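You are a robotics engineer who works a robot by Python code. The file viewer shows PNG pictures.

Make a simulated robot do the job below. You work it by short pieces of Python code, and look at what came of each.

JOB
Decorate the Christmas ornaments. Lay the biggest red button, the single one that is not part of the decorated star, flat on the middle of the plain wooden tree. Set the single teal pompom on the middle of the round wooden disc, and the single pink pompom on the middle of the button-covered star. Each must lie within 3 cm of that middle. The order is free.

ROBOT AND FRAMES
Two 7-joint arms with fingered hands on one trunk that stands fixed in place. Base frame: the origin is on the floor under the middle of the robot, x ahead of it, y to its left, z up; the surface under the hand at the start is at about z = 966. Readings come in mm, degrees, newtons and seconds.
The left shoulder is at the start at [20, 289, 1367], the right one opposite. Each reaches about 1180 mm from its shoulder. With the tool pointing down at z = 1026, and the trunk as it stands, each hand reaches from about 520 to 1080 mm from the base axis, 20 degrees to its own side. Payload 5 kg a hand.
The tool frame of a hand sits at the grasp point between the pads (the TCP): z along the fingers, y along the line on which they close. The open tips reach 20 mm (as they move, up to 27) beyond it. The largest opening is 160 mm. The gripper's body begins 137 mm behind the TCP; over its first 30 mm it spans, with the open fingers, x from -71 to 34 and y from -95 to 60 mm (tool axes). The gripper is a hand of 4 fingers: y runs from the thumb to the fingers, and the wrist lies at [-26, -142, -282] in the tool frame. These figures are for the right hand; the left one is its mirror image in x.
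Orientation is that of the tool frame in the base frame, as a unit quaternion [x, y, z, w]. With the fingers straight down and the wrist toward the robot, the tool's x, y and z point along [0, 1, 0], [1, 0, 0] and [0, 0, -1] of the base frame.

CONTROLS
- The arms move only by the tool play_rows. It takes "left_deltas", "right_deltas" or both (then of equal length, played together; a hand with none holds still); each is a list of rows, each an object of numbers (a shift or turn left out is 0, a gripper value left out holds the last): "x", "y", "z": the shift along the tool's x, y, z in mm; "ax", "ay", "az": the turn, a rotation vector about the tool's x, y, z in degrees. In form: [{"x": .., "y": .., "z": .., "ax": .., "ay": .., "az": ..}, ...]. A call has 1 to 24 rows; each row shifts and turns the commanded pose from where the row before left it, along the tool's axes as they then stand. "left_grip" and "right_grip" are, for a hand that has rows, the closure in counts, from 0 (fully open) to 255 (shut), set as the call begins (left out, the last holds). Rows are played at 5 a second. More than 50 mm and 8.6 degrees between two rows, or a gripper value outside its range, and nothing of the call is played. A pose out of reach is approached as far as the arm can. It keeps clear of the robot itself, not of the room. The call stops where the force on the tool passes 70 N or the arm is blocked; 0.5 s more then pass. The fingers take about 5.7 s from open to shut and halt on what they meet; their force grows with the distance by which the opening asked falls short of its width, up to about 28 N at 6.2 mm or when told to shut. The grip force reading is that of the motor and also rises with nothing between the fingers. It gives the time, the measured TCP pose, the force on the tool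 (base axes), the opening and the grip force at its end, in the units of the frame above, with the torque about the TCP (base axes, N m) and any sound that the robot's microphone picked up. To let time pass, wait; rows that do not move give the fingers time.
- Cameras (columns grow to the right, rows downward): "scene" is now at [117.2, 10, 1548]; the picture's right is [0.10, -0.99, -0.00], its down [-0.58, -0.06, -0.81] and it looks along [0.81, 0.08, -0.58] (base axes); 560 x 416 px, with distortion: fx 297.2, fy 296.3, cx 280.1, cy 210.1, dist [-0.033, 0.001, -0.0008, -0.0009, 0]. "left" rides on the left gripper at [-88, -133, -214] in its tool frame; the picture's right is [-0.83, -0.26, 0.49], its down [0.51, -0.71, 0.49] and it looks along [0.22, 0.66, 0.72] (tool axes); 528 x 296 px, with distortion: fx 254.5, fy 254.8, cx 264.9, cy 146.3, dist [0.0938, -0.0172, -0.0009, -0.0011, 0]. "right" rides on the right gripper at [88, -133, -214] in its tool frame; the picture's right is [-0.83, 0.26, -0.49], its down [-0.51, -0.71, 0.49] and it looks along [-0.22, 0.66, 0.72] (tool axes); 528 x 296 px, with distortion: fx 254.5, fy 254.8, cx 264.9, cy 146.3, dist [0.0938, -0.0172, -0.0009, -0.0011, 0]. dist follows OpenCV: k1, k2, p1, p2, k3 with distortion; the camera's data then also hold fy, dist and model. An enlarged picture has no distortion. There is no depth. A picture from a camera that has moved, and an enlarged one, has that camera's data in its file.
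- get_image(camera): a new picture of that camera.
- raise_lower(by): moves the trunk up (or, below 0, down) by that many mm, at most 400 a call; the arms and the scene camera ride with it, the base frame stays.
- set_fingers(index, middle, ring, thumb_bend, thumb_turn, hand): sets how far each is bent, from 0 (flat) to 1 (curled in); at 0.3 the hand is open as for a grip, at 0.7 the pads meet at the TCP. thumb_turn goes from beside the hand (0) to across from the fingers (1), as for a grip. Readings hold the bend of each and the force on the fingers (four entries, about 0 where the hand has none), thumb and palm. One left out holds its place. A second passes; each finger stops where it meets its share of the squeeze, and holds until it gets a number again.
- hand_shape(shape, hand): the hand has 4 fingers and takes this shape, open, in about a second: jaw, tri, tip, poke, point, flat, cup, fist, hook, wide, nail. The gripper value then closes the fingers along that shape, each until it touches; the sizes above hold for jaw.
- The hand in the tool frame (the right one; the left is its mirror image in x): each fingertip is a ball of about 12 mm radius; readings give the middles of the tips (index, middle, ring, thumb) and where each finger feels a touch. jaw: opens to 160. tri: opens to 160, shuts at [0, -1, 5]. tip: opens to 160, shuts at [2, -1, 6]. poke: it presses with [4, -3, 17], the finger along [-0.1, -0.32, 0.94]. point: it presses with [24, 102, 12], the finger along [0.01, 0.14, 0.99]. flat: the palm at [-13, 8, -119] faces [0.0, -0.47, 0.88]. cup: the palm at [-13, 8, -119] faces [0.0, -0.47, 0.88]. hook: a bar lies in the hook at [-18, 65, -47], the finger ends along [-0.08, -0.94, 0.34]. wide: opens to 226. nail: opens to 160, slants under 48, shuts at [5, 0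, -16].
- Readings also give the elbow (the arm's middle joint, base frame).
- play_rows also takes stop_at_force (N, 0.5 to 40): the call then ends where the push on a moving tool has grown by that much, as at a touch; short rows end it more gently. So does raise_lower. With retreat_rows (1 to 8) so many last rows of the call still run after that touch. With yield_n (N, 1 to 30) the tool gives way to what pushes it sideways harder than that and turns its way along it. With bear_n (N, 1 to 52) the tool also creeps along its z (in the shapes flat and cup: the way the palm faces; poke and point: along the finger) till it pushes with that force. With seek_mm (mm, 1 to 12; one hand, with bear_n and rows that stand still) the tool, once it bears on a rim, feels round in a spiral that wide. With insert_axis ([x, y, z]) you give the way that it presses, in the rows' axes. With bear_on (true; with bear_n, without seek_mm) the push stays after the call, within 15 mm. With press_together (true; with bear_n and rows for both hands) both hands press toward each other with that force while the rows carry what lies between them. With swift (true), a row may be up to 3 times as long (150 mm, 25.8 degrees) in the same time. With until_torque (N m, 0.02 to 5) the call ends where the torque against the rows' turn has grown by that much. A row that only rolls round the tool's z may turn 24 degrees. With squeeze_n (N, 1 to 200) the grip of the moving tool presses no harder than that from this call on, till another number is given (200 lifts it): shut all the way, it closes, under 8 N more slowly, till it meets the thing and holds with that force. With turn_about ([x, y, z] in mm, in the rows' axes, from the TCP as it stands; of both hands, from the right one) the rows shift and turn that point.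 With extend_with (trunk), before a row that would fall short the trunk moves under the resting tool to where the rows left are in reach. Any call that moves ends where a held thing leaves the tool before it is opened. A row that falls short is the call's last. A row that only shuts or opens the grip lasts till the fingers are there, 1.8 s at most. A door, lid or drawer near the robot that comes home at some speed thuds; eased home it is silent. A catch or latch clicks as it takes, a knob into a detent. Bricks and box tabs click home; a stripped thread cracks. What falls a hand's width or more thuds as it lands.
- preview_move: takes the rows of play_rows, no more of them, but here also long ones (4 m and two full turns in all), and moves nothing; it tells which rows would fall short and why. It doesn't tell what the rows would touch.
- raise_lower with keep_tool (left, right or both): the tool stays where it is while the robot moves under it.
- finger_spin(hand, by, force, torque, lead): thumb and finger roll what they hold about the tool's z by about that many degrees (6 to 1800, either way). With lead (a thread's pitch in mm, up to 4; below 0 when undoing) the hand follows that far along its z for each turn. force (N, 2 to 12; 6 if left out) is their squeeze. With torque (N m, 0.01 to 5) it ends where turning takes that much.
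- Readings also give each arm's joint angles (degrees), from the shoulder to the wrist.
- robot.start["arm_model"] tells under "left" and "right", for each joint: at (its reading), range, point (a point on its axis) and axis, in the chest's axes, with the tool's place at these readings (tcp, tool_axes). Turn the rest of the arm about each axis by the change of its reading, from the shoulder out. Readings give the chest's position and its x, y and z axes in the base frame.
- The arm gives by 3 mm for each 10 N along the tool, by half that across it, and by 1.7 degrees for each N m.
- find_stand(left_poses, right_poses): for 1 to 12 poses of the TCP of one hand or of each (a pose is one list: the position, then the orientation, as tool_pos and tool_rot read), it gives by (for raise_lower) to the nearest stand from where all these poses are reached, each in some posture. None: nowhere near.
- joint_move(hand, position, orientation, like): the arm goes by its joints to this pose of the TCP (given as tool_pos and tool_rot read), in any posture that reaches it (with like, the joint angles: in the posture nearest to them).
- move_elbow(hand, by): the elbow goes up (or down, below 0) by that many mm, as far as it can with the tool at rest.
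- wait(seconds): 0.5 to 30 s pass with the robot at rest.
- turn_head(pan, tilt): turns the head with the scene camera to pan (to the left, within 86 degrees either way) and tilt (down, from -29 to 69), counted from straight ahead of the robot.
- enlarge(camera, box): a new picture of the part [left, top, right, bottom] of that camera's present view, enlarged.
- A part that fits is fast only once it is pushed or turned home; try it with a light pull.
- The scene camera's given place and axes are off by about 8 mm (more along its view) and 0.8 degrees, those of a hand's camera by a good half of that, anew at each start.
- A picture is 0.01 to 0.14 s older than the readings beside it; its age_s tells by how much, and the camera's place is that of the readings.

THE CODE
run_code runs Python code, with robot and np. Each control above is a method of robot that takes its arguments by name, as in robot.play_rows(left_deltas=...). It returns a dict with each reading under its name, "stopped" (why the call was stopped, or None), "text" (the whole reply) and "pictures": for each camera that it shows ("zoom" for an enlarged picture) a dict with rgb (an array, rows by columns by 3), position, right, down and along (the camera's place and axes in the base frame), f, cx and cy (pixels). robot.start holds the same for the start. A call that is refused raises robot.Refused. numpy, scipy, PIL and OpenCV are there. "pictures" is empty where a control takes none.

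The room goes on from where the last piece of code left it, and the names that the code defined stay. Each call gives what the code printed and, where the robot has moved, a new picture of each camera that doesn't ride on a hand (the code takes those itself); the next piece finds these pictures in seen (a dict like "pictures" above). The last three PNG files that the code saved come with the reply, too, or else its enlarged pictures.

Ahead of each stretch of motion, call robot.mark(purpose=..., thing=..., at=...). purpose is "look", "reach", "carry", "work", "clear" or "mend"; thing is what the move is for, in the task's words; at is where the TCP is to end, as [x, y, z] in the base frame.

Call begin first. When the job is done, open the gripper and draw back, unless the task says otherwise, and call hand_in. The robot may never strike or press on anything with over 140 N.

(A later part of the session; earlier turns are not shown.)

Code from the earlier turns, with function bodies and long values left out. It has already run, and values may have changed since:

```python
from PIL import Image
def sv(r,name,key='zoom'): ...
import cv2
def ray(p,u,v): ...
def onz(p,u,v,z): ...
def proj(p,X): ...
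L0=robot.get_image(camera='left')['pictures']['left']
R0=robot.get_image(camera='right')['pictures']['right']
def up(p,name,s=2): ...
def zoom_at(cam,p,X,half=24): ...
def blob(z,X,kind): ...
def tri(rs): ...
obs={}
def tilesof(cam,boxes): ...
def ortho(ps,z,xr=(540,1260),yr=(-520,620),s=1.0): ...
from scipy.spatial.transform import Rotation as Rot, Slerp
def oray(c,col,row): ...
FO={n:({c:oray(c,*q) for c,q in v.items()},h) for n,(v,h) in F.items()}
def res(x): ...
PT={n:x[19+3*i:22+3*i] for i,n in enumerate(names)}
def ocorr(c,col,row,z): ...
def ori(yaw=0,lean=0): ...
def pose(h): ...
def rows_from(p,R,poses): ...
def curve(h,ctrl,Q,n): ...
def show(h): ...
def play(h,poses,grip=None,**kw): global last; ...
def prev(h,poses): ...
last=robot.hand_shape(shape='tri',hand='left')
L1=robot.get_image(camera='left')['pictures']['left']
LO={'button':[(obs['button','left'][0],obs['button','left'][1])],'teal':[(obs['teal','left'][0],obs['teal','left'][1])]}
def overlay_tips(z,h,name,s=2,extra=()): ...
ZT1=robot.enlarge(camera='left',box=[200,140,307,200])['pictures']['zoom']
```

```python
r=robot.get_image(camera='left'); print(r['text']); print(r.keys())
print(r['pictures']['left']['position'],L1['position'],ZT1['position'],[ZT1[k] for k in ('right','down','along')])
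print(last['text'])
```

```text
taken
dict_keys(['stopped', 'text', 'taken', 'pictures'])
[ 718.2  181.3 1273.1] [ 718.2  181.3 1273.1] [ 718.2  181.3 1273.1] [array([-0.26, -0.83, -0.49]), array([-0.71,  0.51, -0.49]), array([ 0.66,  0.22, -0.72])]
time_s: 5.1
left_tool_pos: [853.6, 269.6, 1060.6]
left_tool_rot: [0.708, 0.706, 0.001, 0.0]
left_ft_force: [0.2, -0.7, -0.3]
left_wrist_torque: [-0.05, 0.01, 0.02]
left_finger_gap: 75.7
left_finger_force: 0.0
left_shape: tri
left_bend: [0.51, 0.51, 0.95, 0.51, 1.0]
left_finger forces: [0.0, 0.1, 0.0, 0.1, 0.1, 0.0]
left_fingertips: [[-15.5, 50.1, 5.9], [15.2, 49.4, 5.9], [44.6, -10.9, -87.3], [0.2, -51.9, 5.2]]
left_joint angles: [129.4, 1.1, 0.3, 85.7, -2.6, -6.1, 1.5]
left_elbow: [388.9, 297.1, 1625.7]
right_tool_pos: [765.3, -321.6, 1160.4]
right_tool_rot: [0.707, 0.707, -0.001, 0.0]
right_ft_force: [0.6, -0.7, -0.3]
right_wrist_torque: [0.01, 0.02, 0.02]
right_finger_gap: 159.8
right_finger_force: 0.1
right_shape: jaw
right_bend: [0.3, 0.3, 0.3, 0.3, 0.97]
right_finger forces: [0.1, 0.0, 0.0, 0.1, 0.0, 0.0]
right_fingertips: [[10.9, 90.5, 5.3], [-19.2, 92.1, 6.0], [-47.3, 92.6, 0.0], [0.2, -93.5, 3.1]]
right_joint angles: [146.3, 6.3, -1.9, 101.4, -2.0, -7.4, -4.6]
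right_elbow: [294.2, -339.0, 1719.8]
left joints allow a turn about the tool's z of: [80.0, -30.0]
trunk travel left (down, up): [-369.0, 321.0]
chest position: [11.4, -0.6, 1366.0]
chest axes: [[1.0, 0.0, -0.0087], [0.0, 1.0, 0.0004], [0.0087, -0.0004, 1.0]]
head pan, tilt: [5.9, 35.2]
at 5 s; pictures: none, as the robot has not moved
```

```python
cmd={'left':(np.array([852,270,1060.]),ori(0,0)),'right':(np.array(robot.start['right_tool_pos']),Rot.from_quat(robot.start['right_tool_rot']))}
def mpose(h): return np.array(last[h+'_tool_pos'],float),Rot.from_quat(last[h+'_tool_rot'])
def pose(h): return cmd[h]
def play(h,poses,grip=None,**kw):
    global last
    a={h+'_deltas':rows_from(*pose(h),poses)}
    if grip is not None: a[h+'_grip']=grip
    last=robot.play_rows(**a,**kw); show(h)
    cmd[h]=mpose(h) if (last['stopped'] or 'bear_n' in kw) else (np.array(poses[-1][0],float),poses[-1][1])
    return last
def campose(h,p):
    P0=L0 if h=='left' else R0
    p0,Q0=np.array(robot.start[h+'_tool_pos']),Rot.from_quat(robot.start[h+'_tool_rot'])
    C=lambda a:Rot.from_matrix(np.array([a['right'],a['down'],a['along']]).T)
    Q=C(p)*C(P0).inv()*Q0
    return p['position']-Q.apply(Q0.inv().apply(P0['position']-p0)),Q
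play('left',curve('left',[[852,270,993]],None,6))
L2=robot.get_image(camera='left')['pictures']['left']; up(L2,'l0.png')
ZT2=robot.enlarge(camera='left',box=[170,150,348,250])['pictures']['zoom']
play('left',[pose('left')],grip=255,squeeze_n=5)
print(last['text'])
ZT3=robot.enlarge(camera='left',box=[170,150,348,250])['pictures']['zoom']; overlay_tips(ZT3,'left','tips.png')
```

```text
tool_pos [852.7, 270.9, 994.5]
tool_rot [0.708, 0.706, 0.001, 0.001]
ft_force [0.3, -0.5, -0.4]
finger_gap 75.7
finger_force 0.0
finger forces [0.0, 0.0, 0.1, 0.0, 0.0, 0.1]
fingertips [[-15.5, 50.1, 5.9], [15.2, 49.4, 5.9], [44.6, -10.9, -87.3], [0.2, -51.9, 5.2]]
joint angles [123.3, 1.0, 0.2, 84.6, -2.6, -1.1, 1.5]
t 6.8 stopped None chest [11.5, -0.6, 1366.0]
tool_pos [852.6, 270.9, 994.4]
tool_rot [0.708, 0.706, 0.0, 0.0]
ft_force [0.0, 0.1, 0.3]
finger_gap 28.1
finger_force 3.2
finger forces [1.6, 1.0, 0.1, 0.0, 3.3, 0.1]
fingertips [[-16.3, 24.3, 6.0], [14.9, 23.8, 5.8], [44.6, -9.9, -94.6], [0.1, -28.4, 5.4]]
joint angles [123.2, 1.0, 0.1, 84.6, -2.6, -1.2, 1.5]
t 9.8 stopped None chest [11.5, -0.6, 1366.0]
time_s: 9.8
left_tool_pos: [852.6, 270.9, 994.4]
left_tool_rot: [0.708, 0.706, 0.0, 0.0]
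left_ft_force: [0.0, 0.1, 0.3]
left_mean force: [0.01, 0.07, 0.04]
left_wrist_torque: [-0.01, -0.02, -0.03]
left_finger_gap: 28.1
left_finger_force: 3.2
left_shape: tri
left_bend: [0.64, 0.65, 0.99, 0.62, 1.0]
left_finger forces: [1.6, 1.0, 0.1, 0.0, 3.3, 0.1]
left_fingertips: [[-16.3, 24.3, 6.0], [14.9, 23.8, 5.8], [44.6, -9.9, -94.6], [0.1, -28.4, 5.4]]
left_touch: [[-9.6, 16.2, 6.8], [8.2, 15.1, 5.8], -, [0.1, -16.7, 4.5]]
left_joint angles: [123.2, 1.0, 0.1, 84.6, -2.6, -1.2, 1.5]
left_elbow: [414.2, 296.0, 1582.7]
right_tool_pos: [765.3, -321.6, 1160.4]
right_tool_rot: [0.707, 0.707, -0.001, 0.0]
right_ft_force: [-0.3, -0.4, 0.4]
right_mean force: [-0.23, -0.02, 0.06]
right_wrist_torque: [0.06, 0.02, 0.01]
right_finger_gap: 159.8
right_finger_force: 0.0
right_shape: jaw
right_bend: [0.3, 0.3, 0.3, 0.3, 0.97]
right_finger forces: [0.0, 0.0, 0.0, 0.0, 0.0, 0.0]
right_fingertips: [[10.9, 90.5, 5.3], [-19.2, 92.1, 6.0], [-47.3, 92.6, 0.0], [0.2, -93.5, 3.1]]
right_joint angles: [146.4, 6.3, -1.9, 101.5, -2.0, -7.4, -4.6]
right_elbow: [294.2, -339.0, 1719.8]
left joints allow a turn about the tool's z of: [80.0, -30.0]
trunk travel left (down, up): [-369.0, 321.0]
chest position: [11.5, -0.6, 1366.0]
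chest axes: [[1.0, 0.0, -0.0089], [0.0, 1.0, 0.0004], [0.0089, -0.0004, 1.0]]
head pan, tilt: [5.9, 35.2]
at 10 s; pictures: scene, l0.png, tips.png
```

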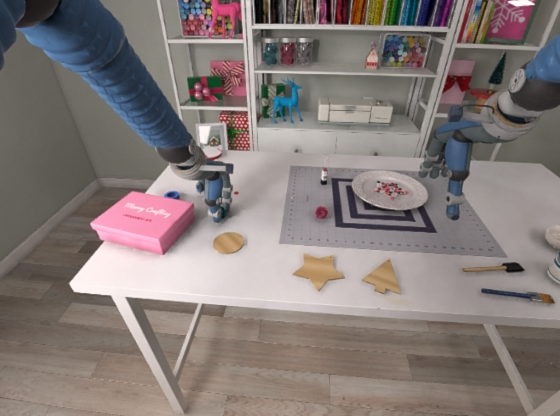

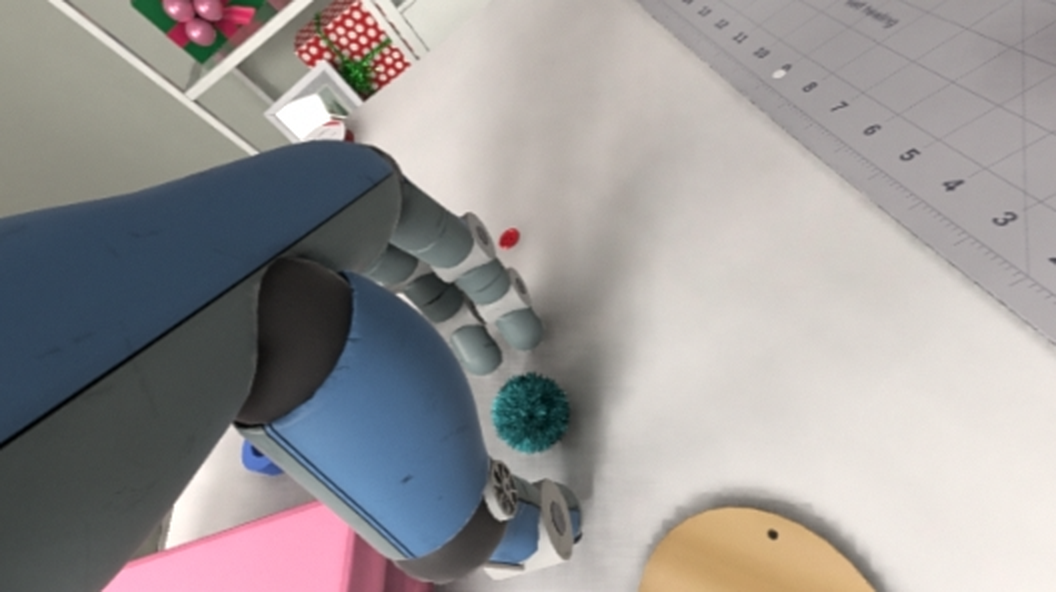

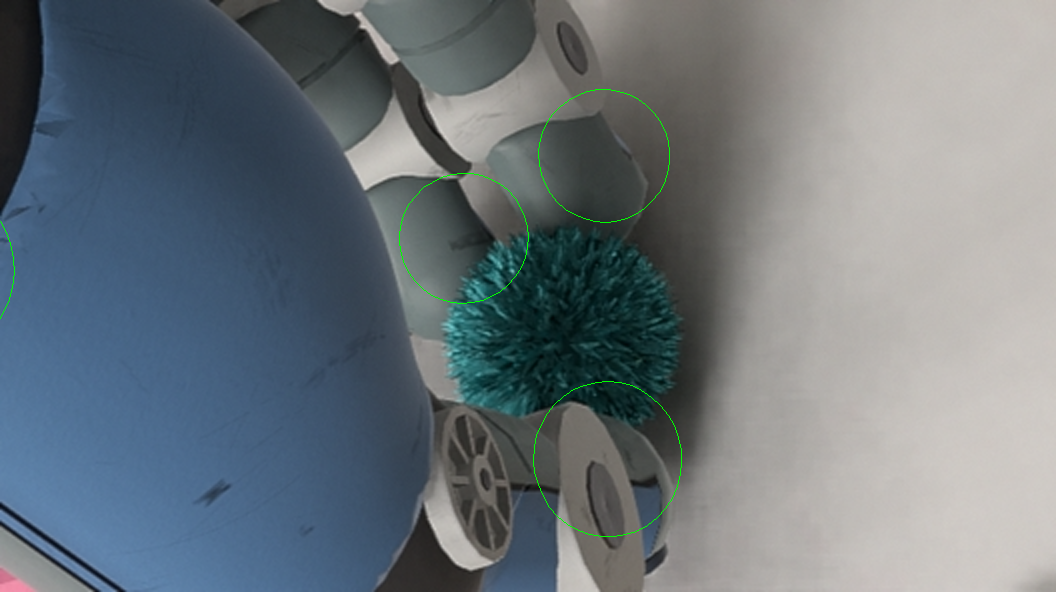

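```python
L3=robot.get_image(camera='left')['pictures']['left']
z=zoom_at('left',L3,PT['button'],half=26); c,ct=blob(z,PT['button'],'red'); LO['button'].append((z,c))
print('button',tri([ray(a,*b) for a,b in LO['button']]))
c,ct=blob(ZT2,PT['teal'],'teal'); LO['teal'].append((ZT2,c)); print('teal',c,np.ptp(ct,axis=0),ct.min(0),ct.max(0),tri([ray(a,*b) for a,b in LO['teal']]))
c3,ct3=blob(ZT3,PT['teal'],'teal'); print(c3,ct3.min(0),ct3.max(0))
print(campose('left',L3)[0],campose('left',ZT2)[0],campose('left',L1)[0])
grasp_teal=mpose('left')
robot.mark(purpose='carry',thing='teal pompom',at=[732,219,999])
play('left',curve('left',[[852,270,1070],[732,219,1075],[732,219,1010]],ori(0,0),11))
L4=robot.get_image(camera='left')['pictures']['left']; up(L4,'l.png')
z=robot.enlarge(camera='scene',box=[180,195,280,270]); sv(z,'z1.png')
```

```text
button (array([992.83, 255.86, 966.81]), [np.float64(0.22909306384226982), np.float64(0.8604569831214006), np.float64(0.67749205840156)])
teal [282.13 168.38] [118 118] [224 109] [342 227] (array([848.67, 271.89, 983.5 ]), [np.float64(0.4013069440952914), np.float64(0.794273164423483), np.float64(0.8893912235674173)])
[281.63 162.85] [222 112] [339 212]
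[851.88 272.43 994.4 ] [851.97 272.36 994.52] [ 852.16  270.83 1059.81]
tool_pos [732.5, 217.5, 1011.1]
tool_rot [0.708, 0.706, 0.001, 0.0]
ft_force [0.0, 0.2, 0.3]
finger_gap 24.2
finger_force 3.9
finger forces [2.2, 1.0, 0.1, 0.0, 2.8, 0.1]
fingertips [[-15.7, 23.1, 6.2], [14.6, 21.9, 6.0], [45.6, -9.7, -97.9], [-0.2, -28.0, 5.0]]
joint angles [134.3, -5.9, 0.9, 107.8, 1.1, 11.1, 4.8]
t 12.4 stopped None chest [10.9, -1.1, 1365.9]
at 12 s; pictures: scene, l.png, z1.png
```

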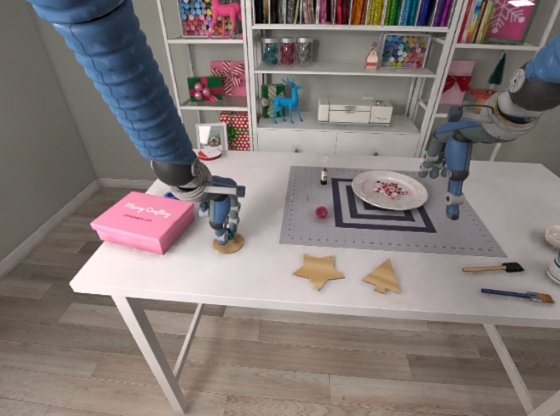

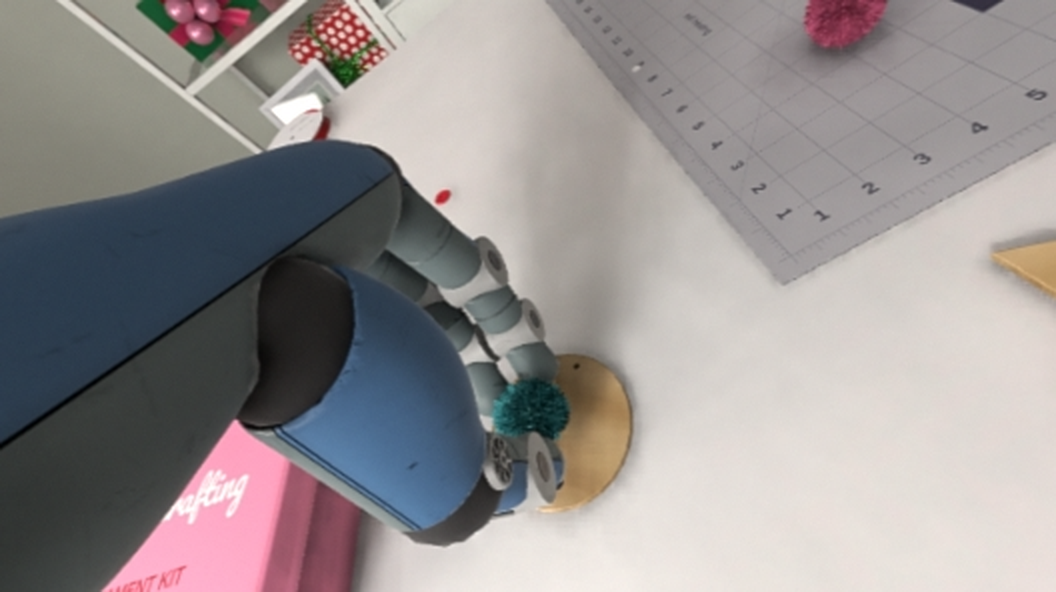

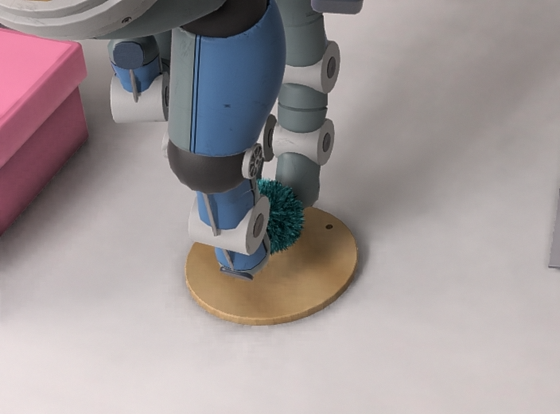

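```python
z=zoom_at('left',L4,PT['button'],half=26); c,ct=blob(z,PT['button'],'red'); LO['button'].append((z,c))
play('left',[([732,219,zz],ori(0,0)) for zz in (1006,1003,1001,999.5,998.5,997.5)],stop_at_force=2)
print(last['text'])
z=robot.enlarge(camera='left',box=[170,150,348,250]); sv(z,'z1.png')
```

```text
tool_pos [731.1, 218.1, 999.3]
tool_rot [0.708, 0.706, 0.001, 0.0]
ft_force [0.5, -0.3, -0.7]
finger_gap 24.0
finger_force 3.7
finger forces [2.0, 1.0, 0.1, 0.1, 2.8, 0.0]
fingertips [[-15.7, 23.1, 6.2], [14.6, 21.9, 6.0], [45.6, -9.7, -97.9], [0.2, -27.9, 4.8]]
joint angles [132.9, -6.0, 0.8, 107.4, 1.2, 12.1, 4.9]
t 14.2 stopped None chest [12.6, -0.7, 1365.9]
time_s: 14.2
left_tool_pos: [731.1, 218.1, 999.3]
left_tool_rot: [0.708, 0.706, 0.001, 0.0]
left_ft_force: [0.5, -0.3, -0.7]
left_wrist_torque: [-0.02, -0.01, 0.0]
left_finger_gap: 24.0
left_finger_force: 3.7
left_shape: tri
left_bend: [0.64, 0.66, 1.0, 0.63, 1.0]
left_finger forces: [2.0, 1.0, 0.1, 0.1, 2.8, 0.0]
left_fingertips: [[-15.7, 23.1, 6.2], [14.6, 21.9, 6.0], [45.6, -9.7, -97.9], [0.2, -27.9, 4.8]]
left_touch: [[-10.1, 13.5, 6.8], [7.4, 13.2, 6.1], -, [-0.3, -15.6, 3.4]]
left_joint angles: [132.9, -6.0, 0.8, 107.4, 1.2, 12.1, 4.9]
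left_elbow: [371.4, 243.5, 1644.3]
right_tool_pos: [764.9, -322.0, 1159.9]
right_tool_rot: [0.707, 0.707, -0.001, 0.0]
right_ft_force: [0.0, -0.2, -0.4]
right_wrist_torque: [0.02, 0.01, 0.01]
right_finger_gap: 159.8
right_finger_force: 0.0
right_shape: jaw
right_bend: [0.3, 0.3, 0.3, 0.3, 0.97]
right_finger forces: [0.0, 0.0, 0.0, 0.1, 0.0, 0.1]
right_fingertips: [[10.9, 90.5, 5.3], [-19.2, 92.1, 6.0], [-47.3, 92.6, 0.0], [0.2, -93.5, 3.1]]
right_joint angles: [146.2, 6.3, -1.9, 101.3, -2.0, -7.5, -4.5]
right_elbow: [295.3, -337.5, 1712.7]
left joints allow a turn about the tool's z of: [190.0, -20.0]
trunk travel left (down, up): [-369.0, 321.0]
chest position: [12.6, -0.7, 1365.9]
chest axes: [[1.0, 0.0, -0.0082], [0.0, 1.0, 0.0008], [0.0082, -0.0008, 1.0]]
head pan, tilt: [5.9, 35.2]
at 14 s; pictures: scene, z1.png
```

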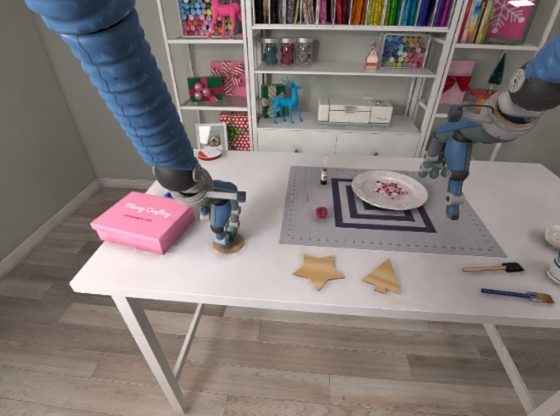

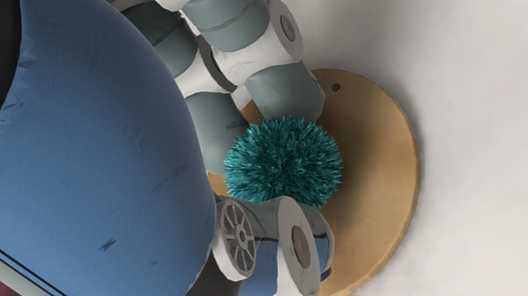

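```python
play('left',[([732,219,zz],ori(0,0)) for zz in (996.6,995.8,995)],stop_at_force=1.5)
z=robot.enlarge(camera='left',box=[170,150,348,250]); sv(z,'z1.png'); print(campose('left',z['pictures']['zoom'])[0])
```

```text
tool_pos [731.5, 218.2, 998.9]
tool_rot [0.708, 0.706, 0.001, 0.0]
ft_force [-0.3, 0.5, 1.9]
finger_gap 23.4
finger_force 3.8
finger forces [2.6, 1.1, 0.1, 0.2, 3.6, 0.1]
fingertips [[-15.7, 23.1, 6.2], [14.7, 20.6, 5.6], [45.6, -9.7, -97.9], [-1.4, -27.5, 5.2]]
joint angles [132.8, -6.0, 0.8, 107.3, 1.1, 12.0, 4.8]
t 15.4 stopped stopped in row 3 (left hand): the force on the tool changed by as much as was asked; the commanded pose now lies on the row's line, as far along as the tool got chest [12.4, -0.7, 1365.9]
[731.43 219.85 998.7 ]
at 15 s; pictures: scene, z1.png
```

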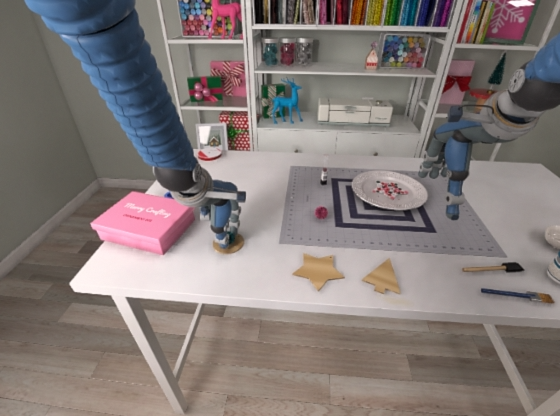

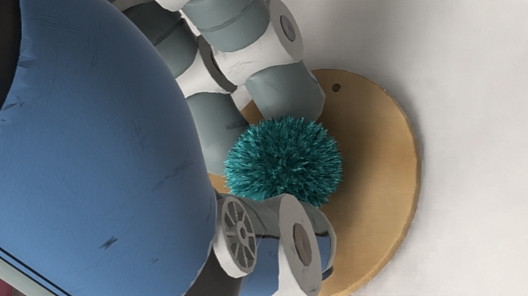

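```python
robot.mark(purpose='clear',thing='teal pompom',at=[745,222,1075])
play('left',[pose('left')],grip=160)
z=robot.enlarge(camera='left',box=[170,150,348,250]); sv(z,'z0.png')
assert last['left_finger_gap']>52
p,_=pose('left')
play('left',curve('left',[p+[0,0,55],[745,222,1075]],ori(0,0),6))
z=robot.enlarge(camera='left',box=[200,170,378,270]); sv(z,'z1.png')
z=robot.enlarge(camera='scene',box=[180,195,280,270]); sv(z,'z2.png')
```

```text
tool_pos [731.4, 218.4, 997.5]
tool_rot [0.708, 0.706, 0.001, 0.0]
ft_force [0.8, 0.2, -0.2]
finger_gap 59.6
finger_force 0.1
finger forces [0.1, 0.0, 0.0, 0.0, 0.0, 0.0]
fingertips [[-16.2, 41.6, 6.7], [15.3, 42.2, 5.6], [44.1, -10.6, -86.9], [0.5, -43.9, 5.1]]
joint angles [132.7, -6.0, 0.8, 107.3, 1.2, 12.1, 4.8]
t 16.9 stopped None chest [12.6, -0.7, 1365.9]
tool_pos [743.6, 223.4, 1074.4]
tool_rot [0.708, 0.706, 0.0, -0.001]
ft_force [0.2, 0.0, 0.9]
finger_gap 59.5
finger_force 0.0
finger forces [0.1, 0.0, 0.0, 0.1, 0.0, 0.0]
fingertips [[-16.2, 41.6, 6.7], [15.3, 42.2, 5.6], [44.1, -10.6, -86.9], [0.5, -43.9, 5.1]]
joint angles [140.0, -4.8, 1.1, 106.2, 0.5, 3.6, 4.3]
t 18.5 stopped None chest [12.4, -0.6, 1365.9]
at 19 s; pictures: scene, z0.png, z1.png, z2.png
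```

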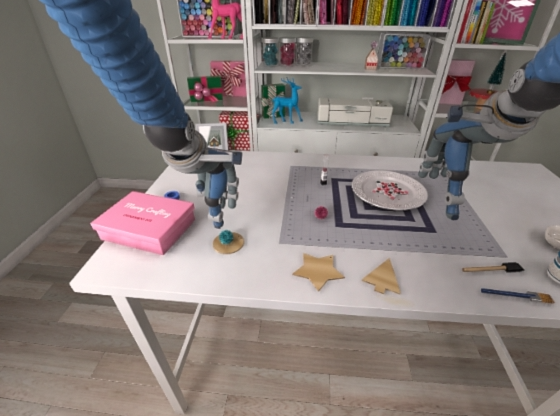

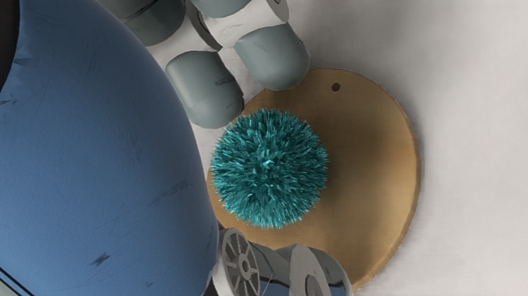

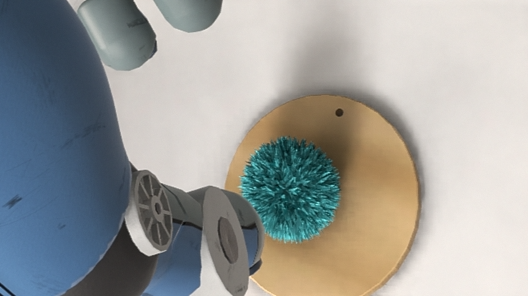

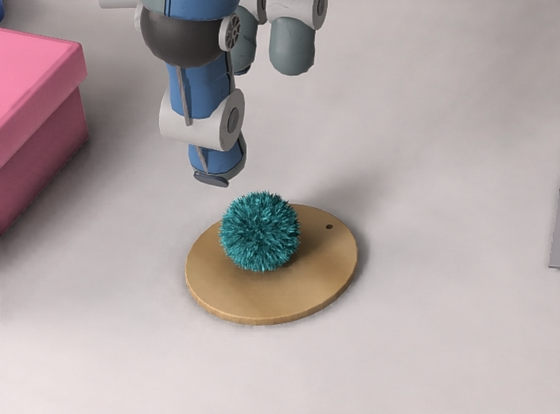

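```python
zz=z['pictures']['zoom']; c,ct=blob(zz,[740,224,990],'teal'); print('teal now',onz(zz,*c,990),'disc',onz(obs['disc','scene'][0],*obs['disc','scene'][1],968.5))
robot.mark(purpose='reach',thing='pink pompom',at=[881,-45,997])
last=robot.hand_shape(shape='tri',hand='right')
play('right',curve('right',[[830,-150,1150],[881,-45,1110],[881,-45,1050]],ori(12,0),15),grip=140)
R1=robot.get_image(camera='right')['pictures']['right']; up(R1,'r.png')
RO={'pink':[(obs['pink','right'][0],obs['pink','right'][1])]}
z=zoom_at('right',R1,PT['pink'],half=50); c,ct=blob(z,PT['pink'],'pink'); RO['pink'].append((z,c))
print(onz(z,*c,987),tri([ray(a,*b) for a,b in RO['pink']]),campose('right',z)[0])
ZR1=robot.enlarge(camera='right',box=[170,150,348,250])['pictures']['zoom']; overlay_tips(ZR1,'right','tips.png')
```

```text
teal now [743.69 229.02 990.  ] disc [742.9  224.79 968.5 ]
tool_pos [879.7, -44.2, 1052.4]
tool_rot [0.631, 0.776, 0.0, 0.001]
ft_force [0.7, -0.3, -0.5]
finger_gap 72.6
finger_force 0.1
finger forces [0.0, 0.0, 0.1, 0.1, 0.1, 0.1]
fingertips [[14.9, 48.6, 6.3], [-15.4, 48.5, 5.5], [-45.1, -10.9, -86.2], [-0.2, -50.4, 3.8]]
joint angles [123.4, -14.1, 5.6, 71.7, 1.8, -13.2, 2.3]
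t 23.7 stopped None chest [11.4, 1.5, 1366.7]
[882.68 -44.36 987.  ] (array([883.33, -44.69, 984.97]), [np.float64(0.3876234154143044), np.float64(0.38762341541437634)]) [ 880.59  -45.17 1051.99]
at 24 s; pictures: scene, r.png, tips.png
```

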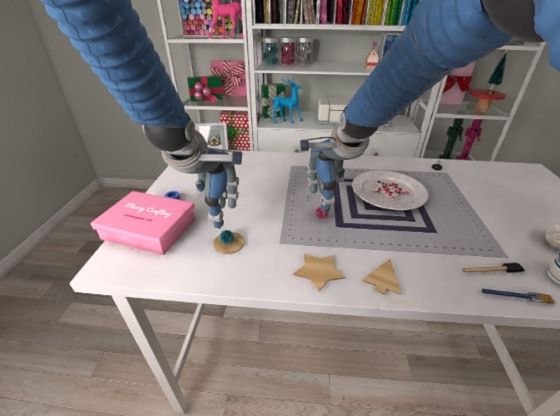

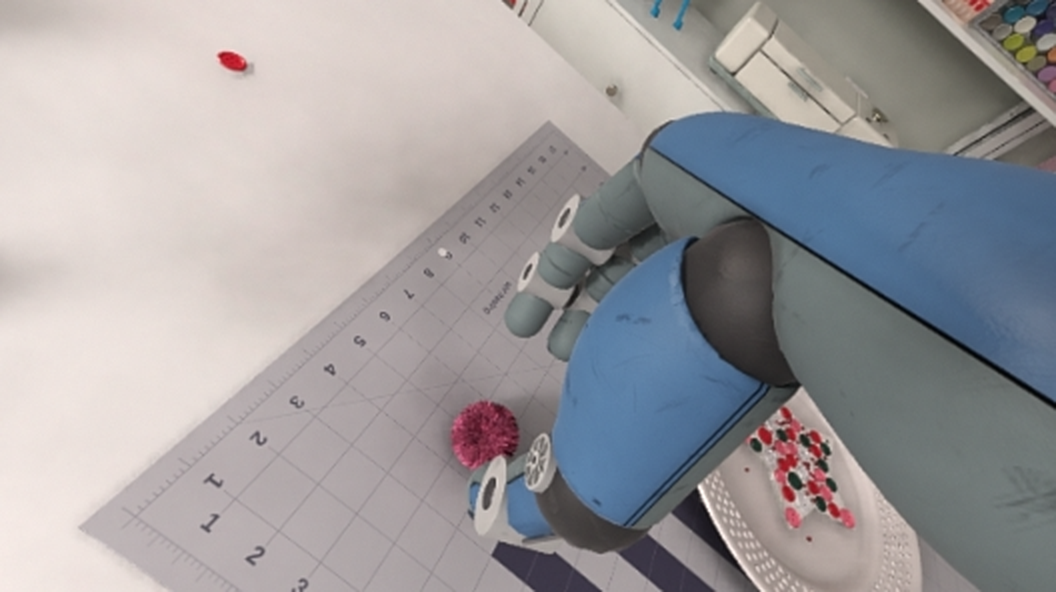

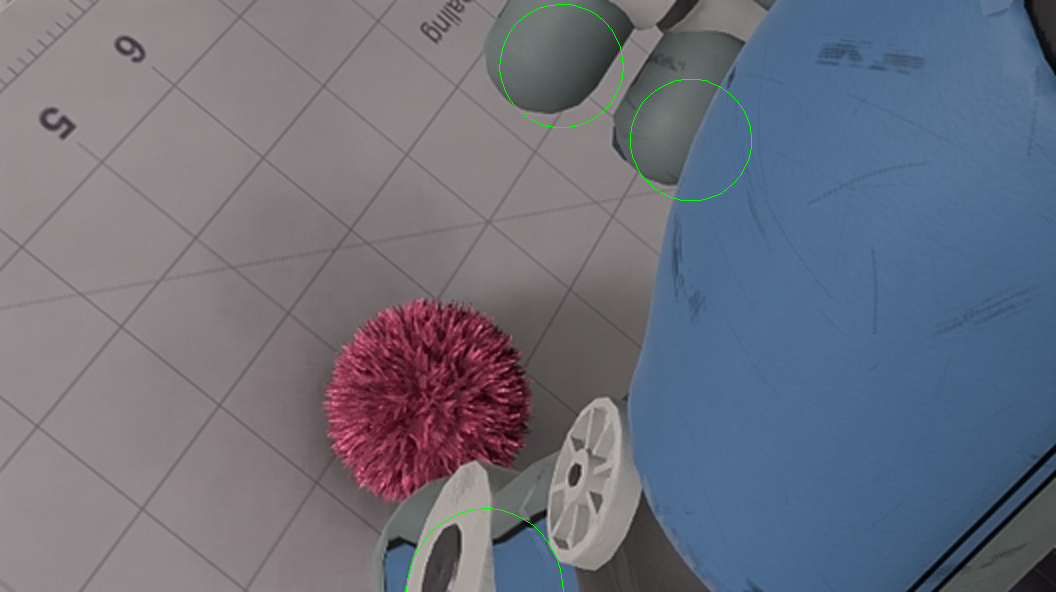

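```python
zbR=zoom_at('right',R1,PT['button'],half=28); cbR,ctbR=blob(zbR,PT['button'],'red'); Image.fromarray(zbR['rgb']).save('z0.png')
zsR=robot.enlarge(camera='right',box=[320,180,498,280])['pictures']['zoom']; up(zsR,'z1.png')
play('right',curve('right',[[881.5,-48,1020],[881.5,-48,996]],None,6))
play('right',[pose('right')],grip=255,squeeze_n=4)
print(last['right_touch'] if 'right_touch' in last else None)
ZR2=robot.enlarge(camera='right',box=[170,140,348,240])['pictures']['zoom']; overlay_tips(ZR2,'right','tips.png'); print(campose('right',ZR2)[0])
```

```text
tool_pos [879.0, -47.9, 997.8]
tool_rot [0.631, 0.776, -0.001, 0.0]
ft_force [0.4, 1.3, -0.4]
finger_gap 72.6
finger_force 0.0
finger forces [0.0, 0.1, 0.0, 0.1, 0.1, 0.1]
fingertips [[14.9, 48.6, 6.3], [-15.4, 48.5, 5.5], [-45.1, -10.9, -86.2], [-0.2, -50.4, 3.8]]
joint angles [118.5, -14.4, 4.6, 70.5, 1.6, -9.7, 2.4]
t 25.3 stopped None chest [11.6, 1.5, 1366.7]
tool_pos [879.1, -47.8, 998.0]
tool_rot [0.631, 0.776, -0.001, 0.0]
ft_force [-0.5, 0.3, -0.2]
finger_gap 30.1
finger_force 3.1
finger forces [0.8, 0.9, 0.1, 0.0, 2.2, 0.0]
fingertips [[14.6, 24.4, 6.6], [-14.9, 25.9, 5.4], [-44.6, -9.9, -94.6], [-0.1, -29.5, 4.5]]
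joint angles [118.5, -14.4, 4.6, 70.6, 1.6, -9.6, 2.4]
t 28.1 stopped None chest [11.6, 1.5, 1366.7]
[[7.3, 15.6, 6.2], [-8.8, 17.3, 6.9], None, [2.4, -16.8, 4.7]]
[882.64 -47.9  996.39]
at 28 s; pictures: scene, z0.png, z1.png, tips.png
```

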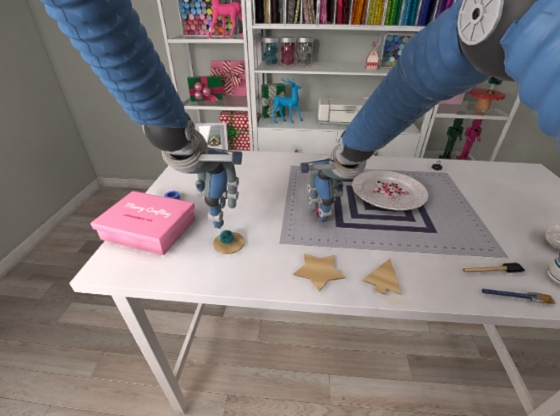

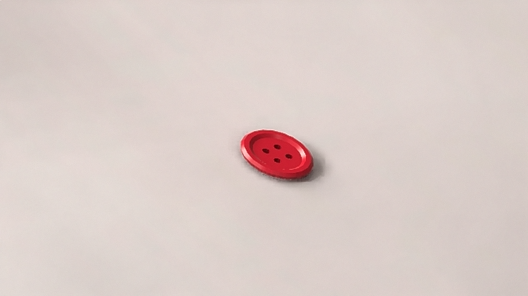

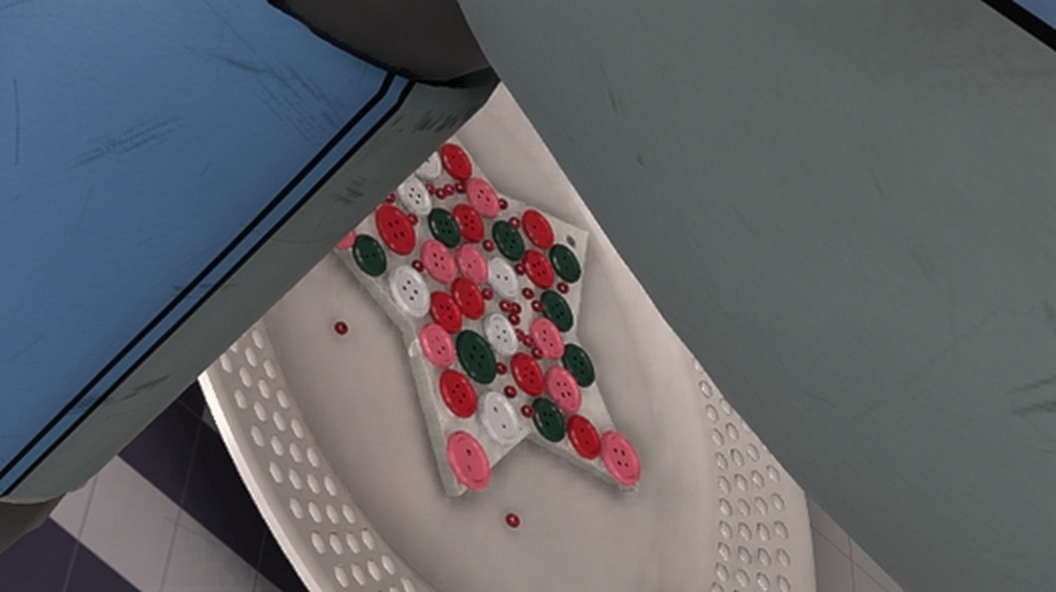

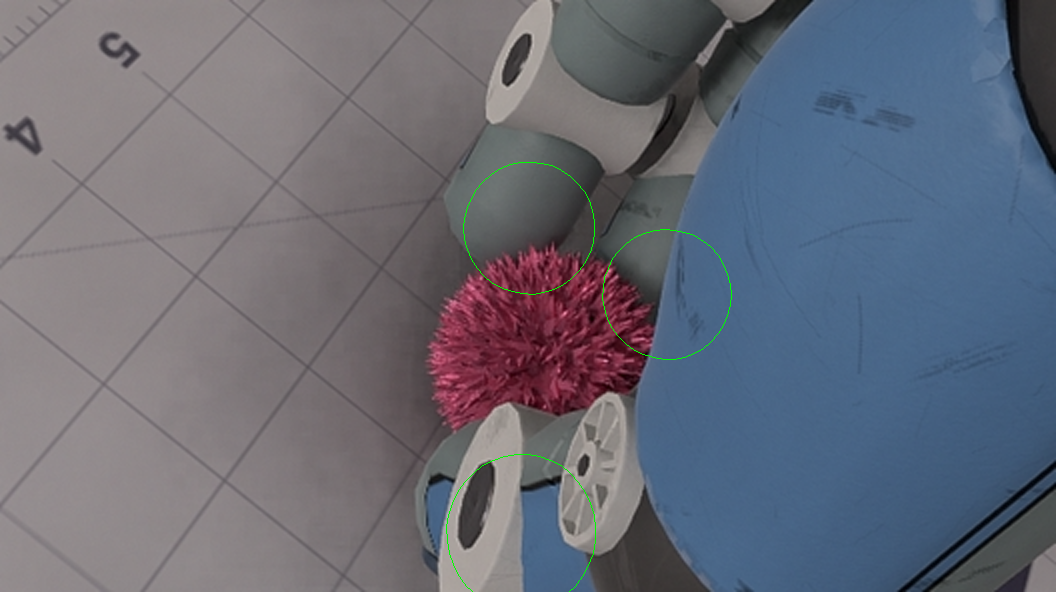

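```python
path=curve('right',[[881.5,-48,1085],[975,-190,1085],[1055,-296,1085],[1058,-296,1022]],ori(0,10),15)
print(np.array([q for q,_ in path])); 
pv=robot.preview_move(right_deltas=rows_from(*pose('right'),path+[([1058,-296,1005],ori(0,10))]))['text']; print(pv)
assert pv.startswith('every row')
robot.mark(purpose='carry',thing='pink pompom',at=[1058,-296,1009])
play('right',path)
R2=robot.get_image(camera='right')['pictures']['right']; up(R2,'r.png')
ZR3=robot.enlarge(camera='right',box=[150,140,400,280])['pictures']['zoom']; up(ZR3,'z1.png')
z=robot.enlarge(camera='scene',box=[340,145,440,220]); sv(z,'z2.png')
```

```text
[[ 881.66  -48.24 1001.82]
 [ 883.38  -50.85 1015.29]
 [ 889.29  -59.73 1032.52]
 [ 900.51  -76.45 1048.37]
 [ 915.87  -99.11 1060.41]
 [ 933.91 -125.47 1068.65]
 [ 953.54 -153.85 1073.6 ]
 [ 973.86 -182.86 1075.62]
 [ 994.04 -211.28 1074.86]
 [1013.23 -237.88 1071.29]
 [1030.51 -261.38 1064.59]
 [1044.68 -280.11 1054.24]
 [1053.94 -291.75 1040.52]
 [1057.46 -295.64 1027.79]
 [1058.   -296.   1022.  ]]
every row is in reach
right fingertips at the last pose, as now bent (base frame): [[1081.0, -281.0, 1005.0], [1082.0, -311.0, 1005.0], [1029.0, -341.0, 1097.0], [1028.0, -296.0, 998.0]]
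tool_pos [1057.2, -297.6, 1022.9]
tool_rot [0.704, 0.706, 0.06, 0.058]
ft_force [-0.4, 0.0, -0.8]
finger_gap 26.9
finger_force 4.0
finger forces [0.5, 1.5, 0.0, 0.1, 2.2, 0.1]
fingertips [[15.8, 23.6, 7.0], [-15.0, 24.1, 5.9], [-44.9, -9.0, -98.0], [0.8, -28.0, 3.4]]
joint angles [101.6, 3.3, 2.6, 35.6, -0.4, -18.8, -3.8]
t 31.7 stopped None chest [13.2, -0.4, 1367.3]
at 32 s; pictures: scene, r.png, z1.png, z2.png
```

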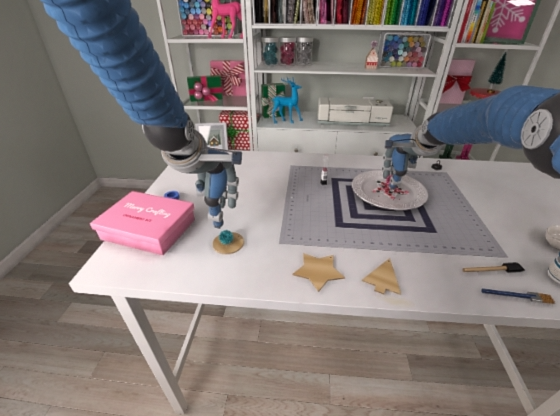

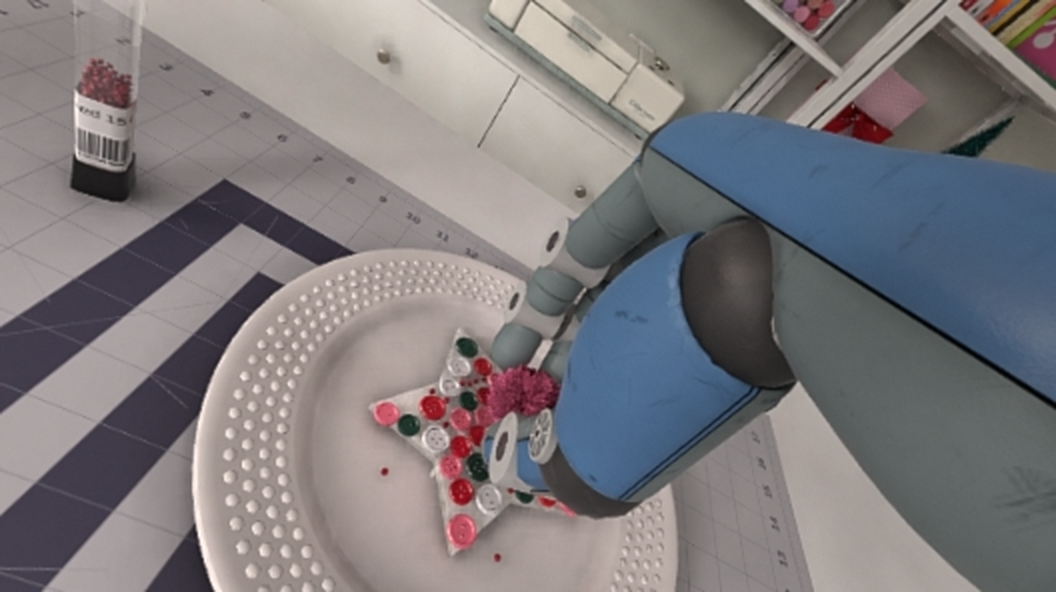

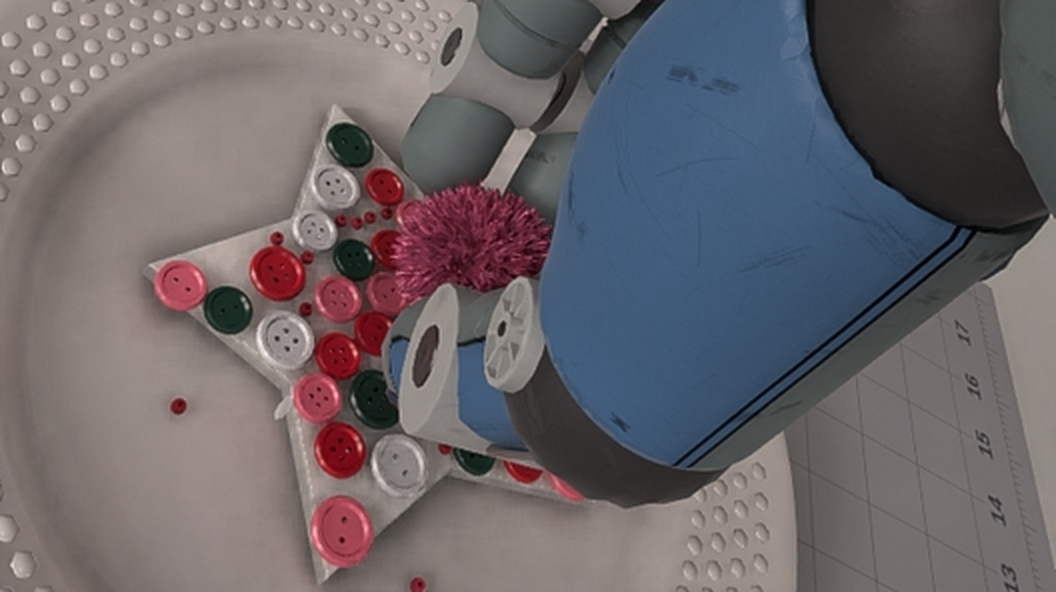

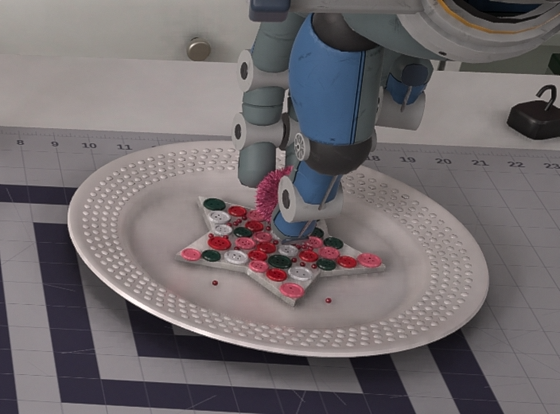

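```python
h2=lambda u,v:((u+.5)/2-.5,(v+.5)/2-.5)
for n,q in (('sp1',(342,530)),('sp2',(180,285)),('sg',(350,144)),('bead1',(179,406))):
    rs=[ray(ZR3,*h2(*q)),(R0['position'],FO[n][0]['r'])]
    if n=='sp1': rs.append(ray(zsR,*h2(469,460)))
    if n=='bead1': rs.append(ray(zsR,*h2(341,328)))
    print(n,tri(rs))
tips=np.array([onz(ZR3,*h2(*q),977) for q in ((334,103),(143,268),(322,583))]); print(tips)
A=2*(tips[1:,:2]-tips[0,:2]); b=(tips[1:,:2]**2).sum(1)-(tips[0,:2]**2).sum(); print('centre',np.linalg.solve(A,b))
pc,Qc=campose('right',ZR3); print(pc,pc+Qc.apply([0,1,9]),onz(ZR3,*h2(472,262),1013))
```

```text
sp1 (array([1004.51, -294.87,  977.13]), [np.float64(0.7054366437925966), np.float64(0.7696986796290798), np.float64(0.4377848023905911)])
sp2 (array([1044.11, -237.53,  974.09]), [np.float64(0.6426146461111067), np.float64(0.642614646111096)])
sg (array([1111.3 , -264.25,  974.54]), [np.float64(0.9972719541102546), np.float64(0.9972719541102759)])
bead1 (array([1016.63, -249.97,  971.9 ]), [np.float64(0.999482546840108), np.float64(1.1404896657079988), np.float64(0.4484575519514494)])
[[1121.32 -255.41  977.  ]
 [1042.07 -228.11  977.  ]
 [ 992.93 -293.76  977.  ]]
centre [1063.28 -295.2 ]
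[1057.84 -298.51 1023.48] [1060.37 -298.52 1014.79] [1061.75 -295.62 1013.  ]
at 32 s; pictures: none, as the robot has not moved
```

```python
play('right',[([1059,-296,zz],ori(0,10)) for zz in (1018,1014,1011.5,1010,1009,1008,1007,1006,1005,1004,1003,1002,1001)],stop_at_force=1.5)
print(last['right_wrist_torque'],last.get('right_touch'))
ZR4=robot.enlarge(camera='right',box=[150,140,400,280])['pictures']['zoom']; up(ZR4,'z1.png')
z=robot.enlarge(camera='scene',box=[350,152,430,212]); sv(z,'z2.png')
```

```text
tool_pos [1058.3, -296.8, 1009.8]
tool_rot [0.704, 0.705, 0.062, 0.059]
ft_force [-0.2, 0.4, 0.0]
finger_gap 26.5
finger_force 3.8
finger forces [1.0, 2.1, 0.1, 0.1, 2.6, 0.0]
fingertips [[15.2, 22.9, 7.3], [-15.0, 24.1, 5.9], [-44.9, -9.0, -98.0], [0.8, -28.0, 3.4]]
joint angles [99.7, 3.3, 2.8, 33.7, -0.3, -18.7, -3.9]
t 33.9 stopped stopped in row 9 (right hand): the force on the tool changed by as much as was asked; the commanded pose now lies on the row's line, as far along as the tool got chest [13.4, -0.5, 1367.2]
[0.02, -0.02, -0.02] [[7.6, 15.0, 6.1], [-8.8, 14.7, 5.7], None, [2.6, -15.7, 4.9]]
at 34 s; pictures: scene, z1.png, z2.png
```

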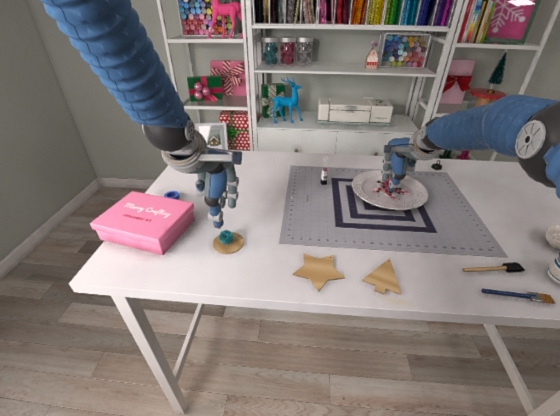

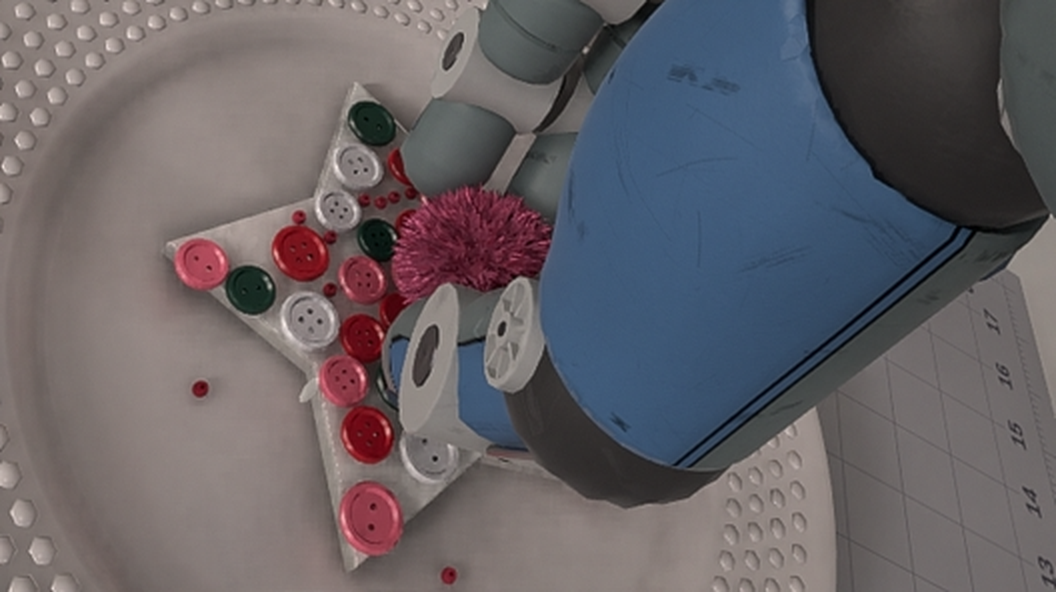

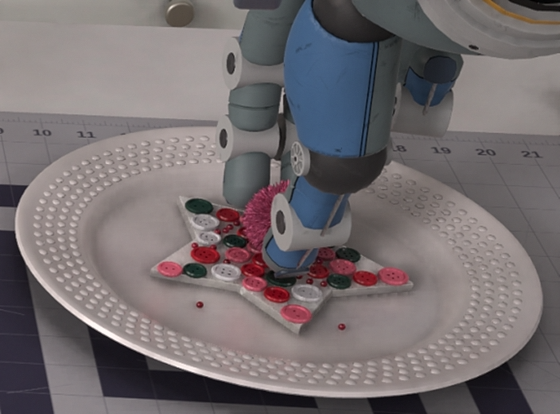

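```python
robot.mark(purpose='clear',thing='pink pompom',at=[830,-470,1170])
play('right',[pose('right')],grip=168)
ZR5=robot.enlarge(camera='right',box=[150,140,400,280])['pictures']['zoom']; up(ZR5,'z1.png')
z=robot.enlarge(camera='scene',box=[350,152,430,212]); sv(z,'z2.png')
```

```text
tool_pos [1056.1, -296.2, 1010.1]
tool_rot [0.705, 0.704, 0.062, 0.059]
ft_force [0.2, -0.1, 0.1]
finger_gap 54.5
finger_force 0.1
finger forces [0.1, 0.0, 0.0, 0.0, 0.0, 0.0]
fingertips [[14.5, 38.4, 6.4], [-15.1, 39.3, 5.5], [-44.9, -11.8, -87.1], [0.0, -41.1, 5.1]]
joint angles [100.2, 3.2, 2.7, 34.6, -0.3, -18.3, -3.7]
t 36.3 stopped None chest [13.2, -0.5, 1367.3]
at 36 s; pictures: scene, z1.png, z2.png
```

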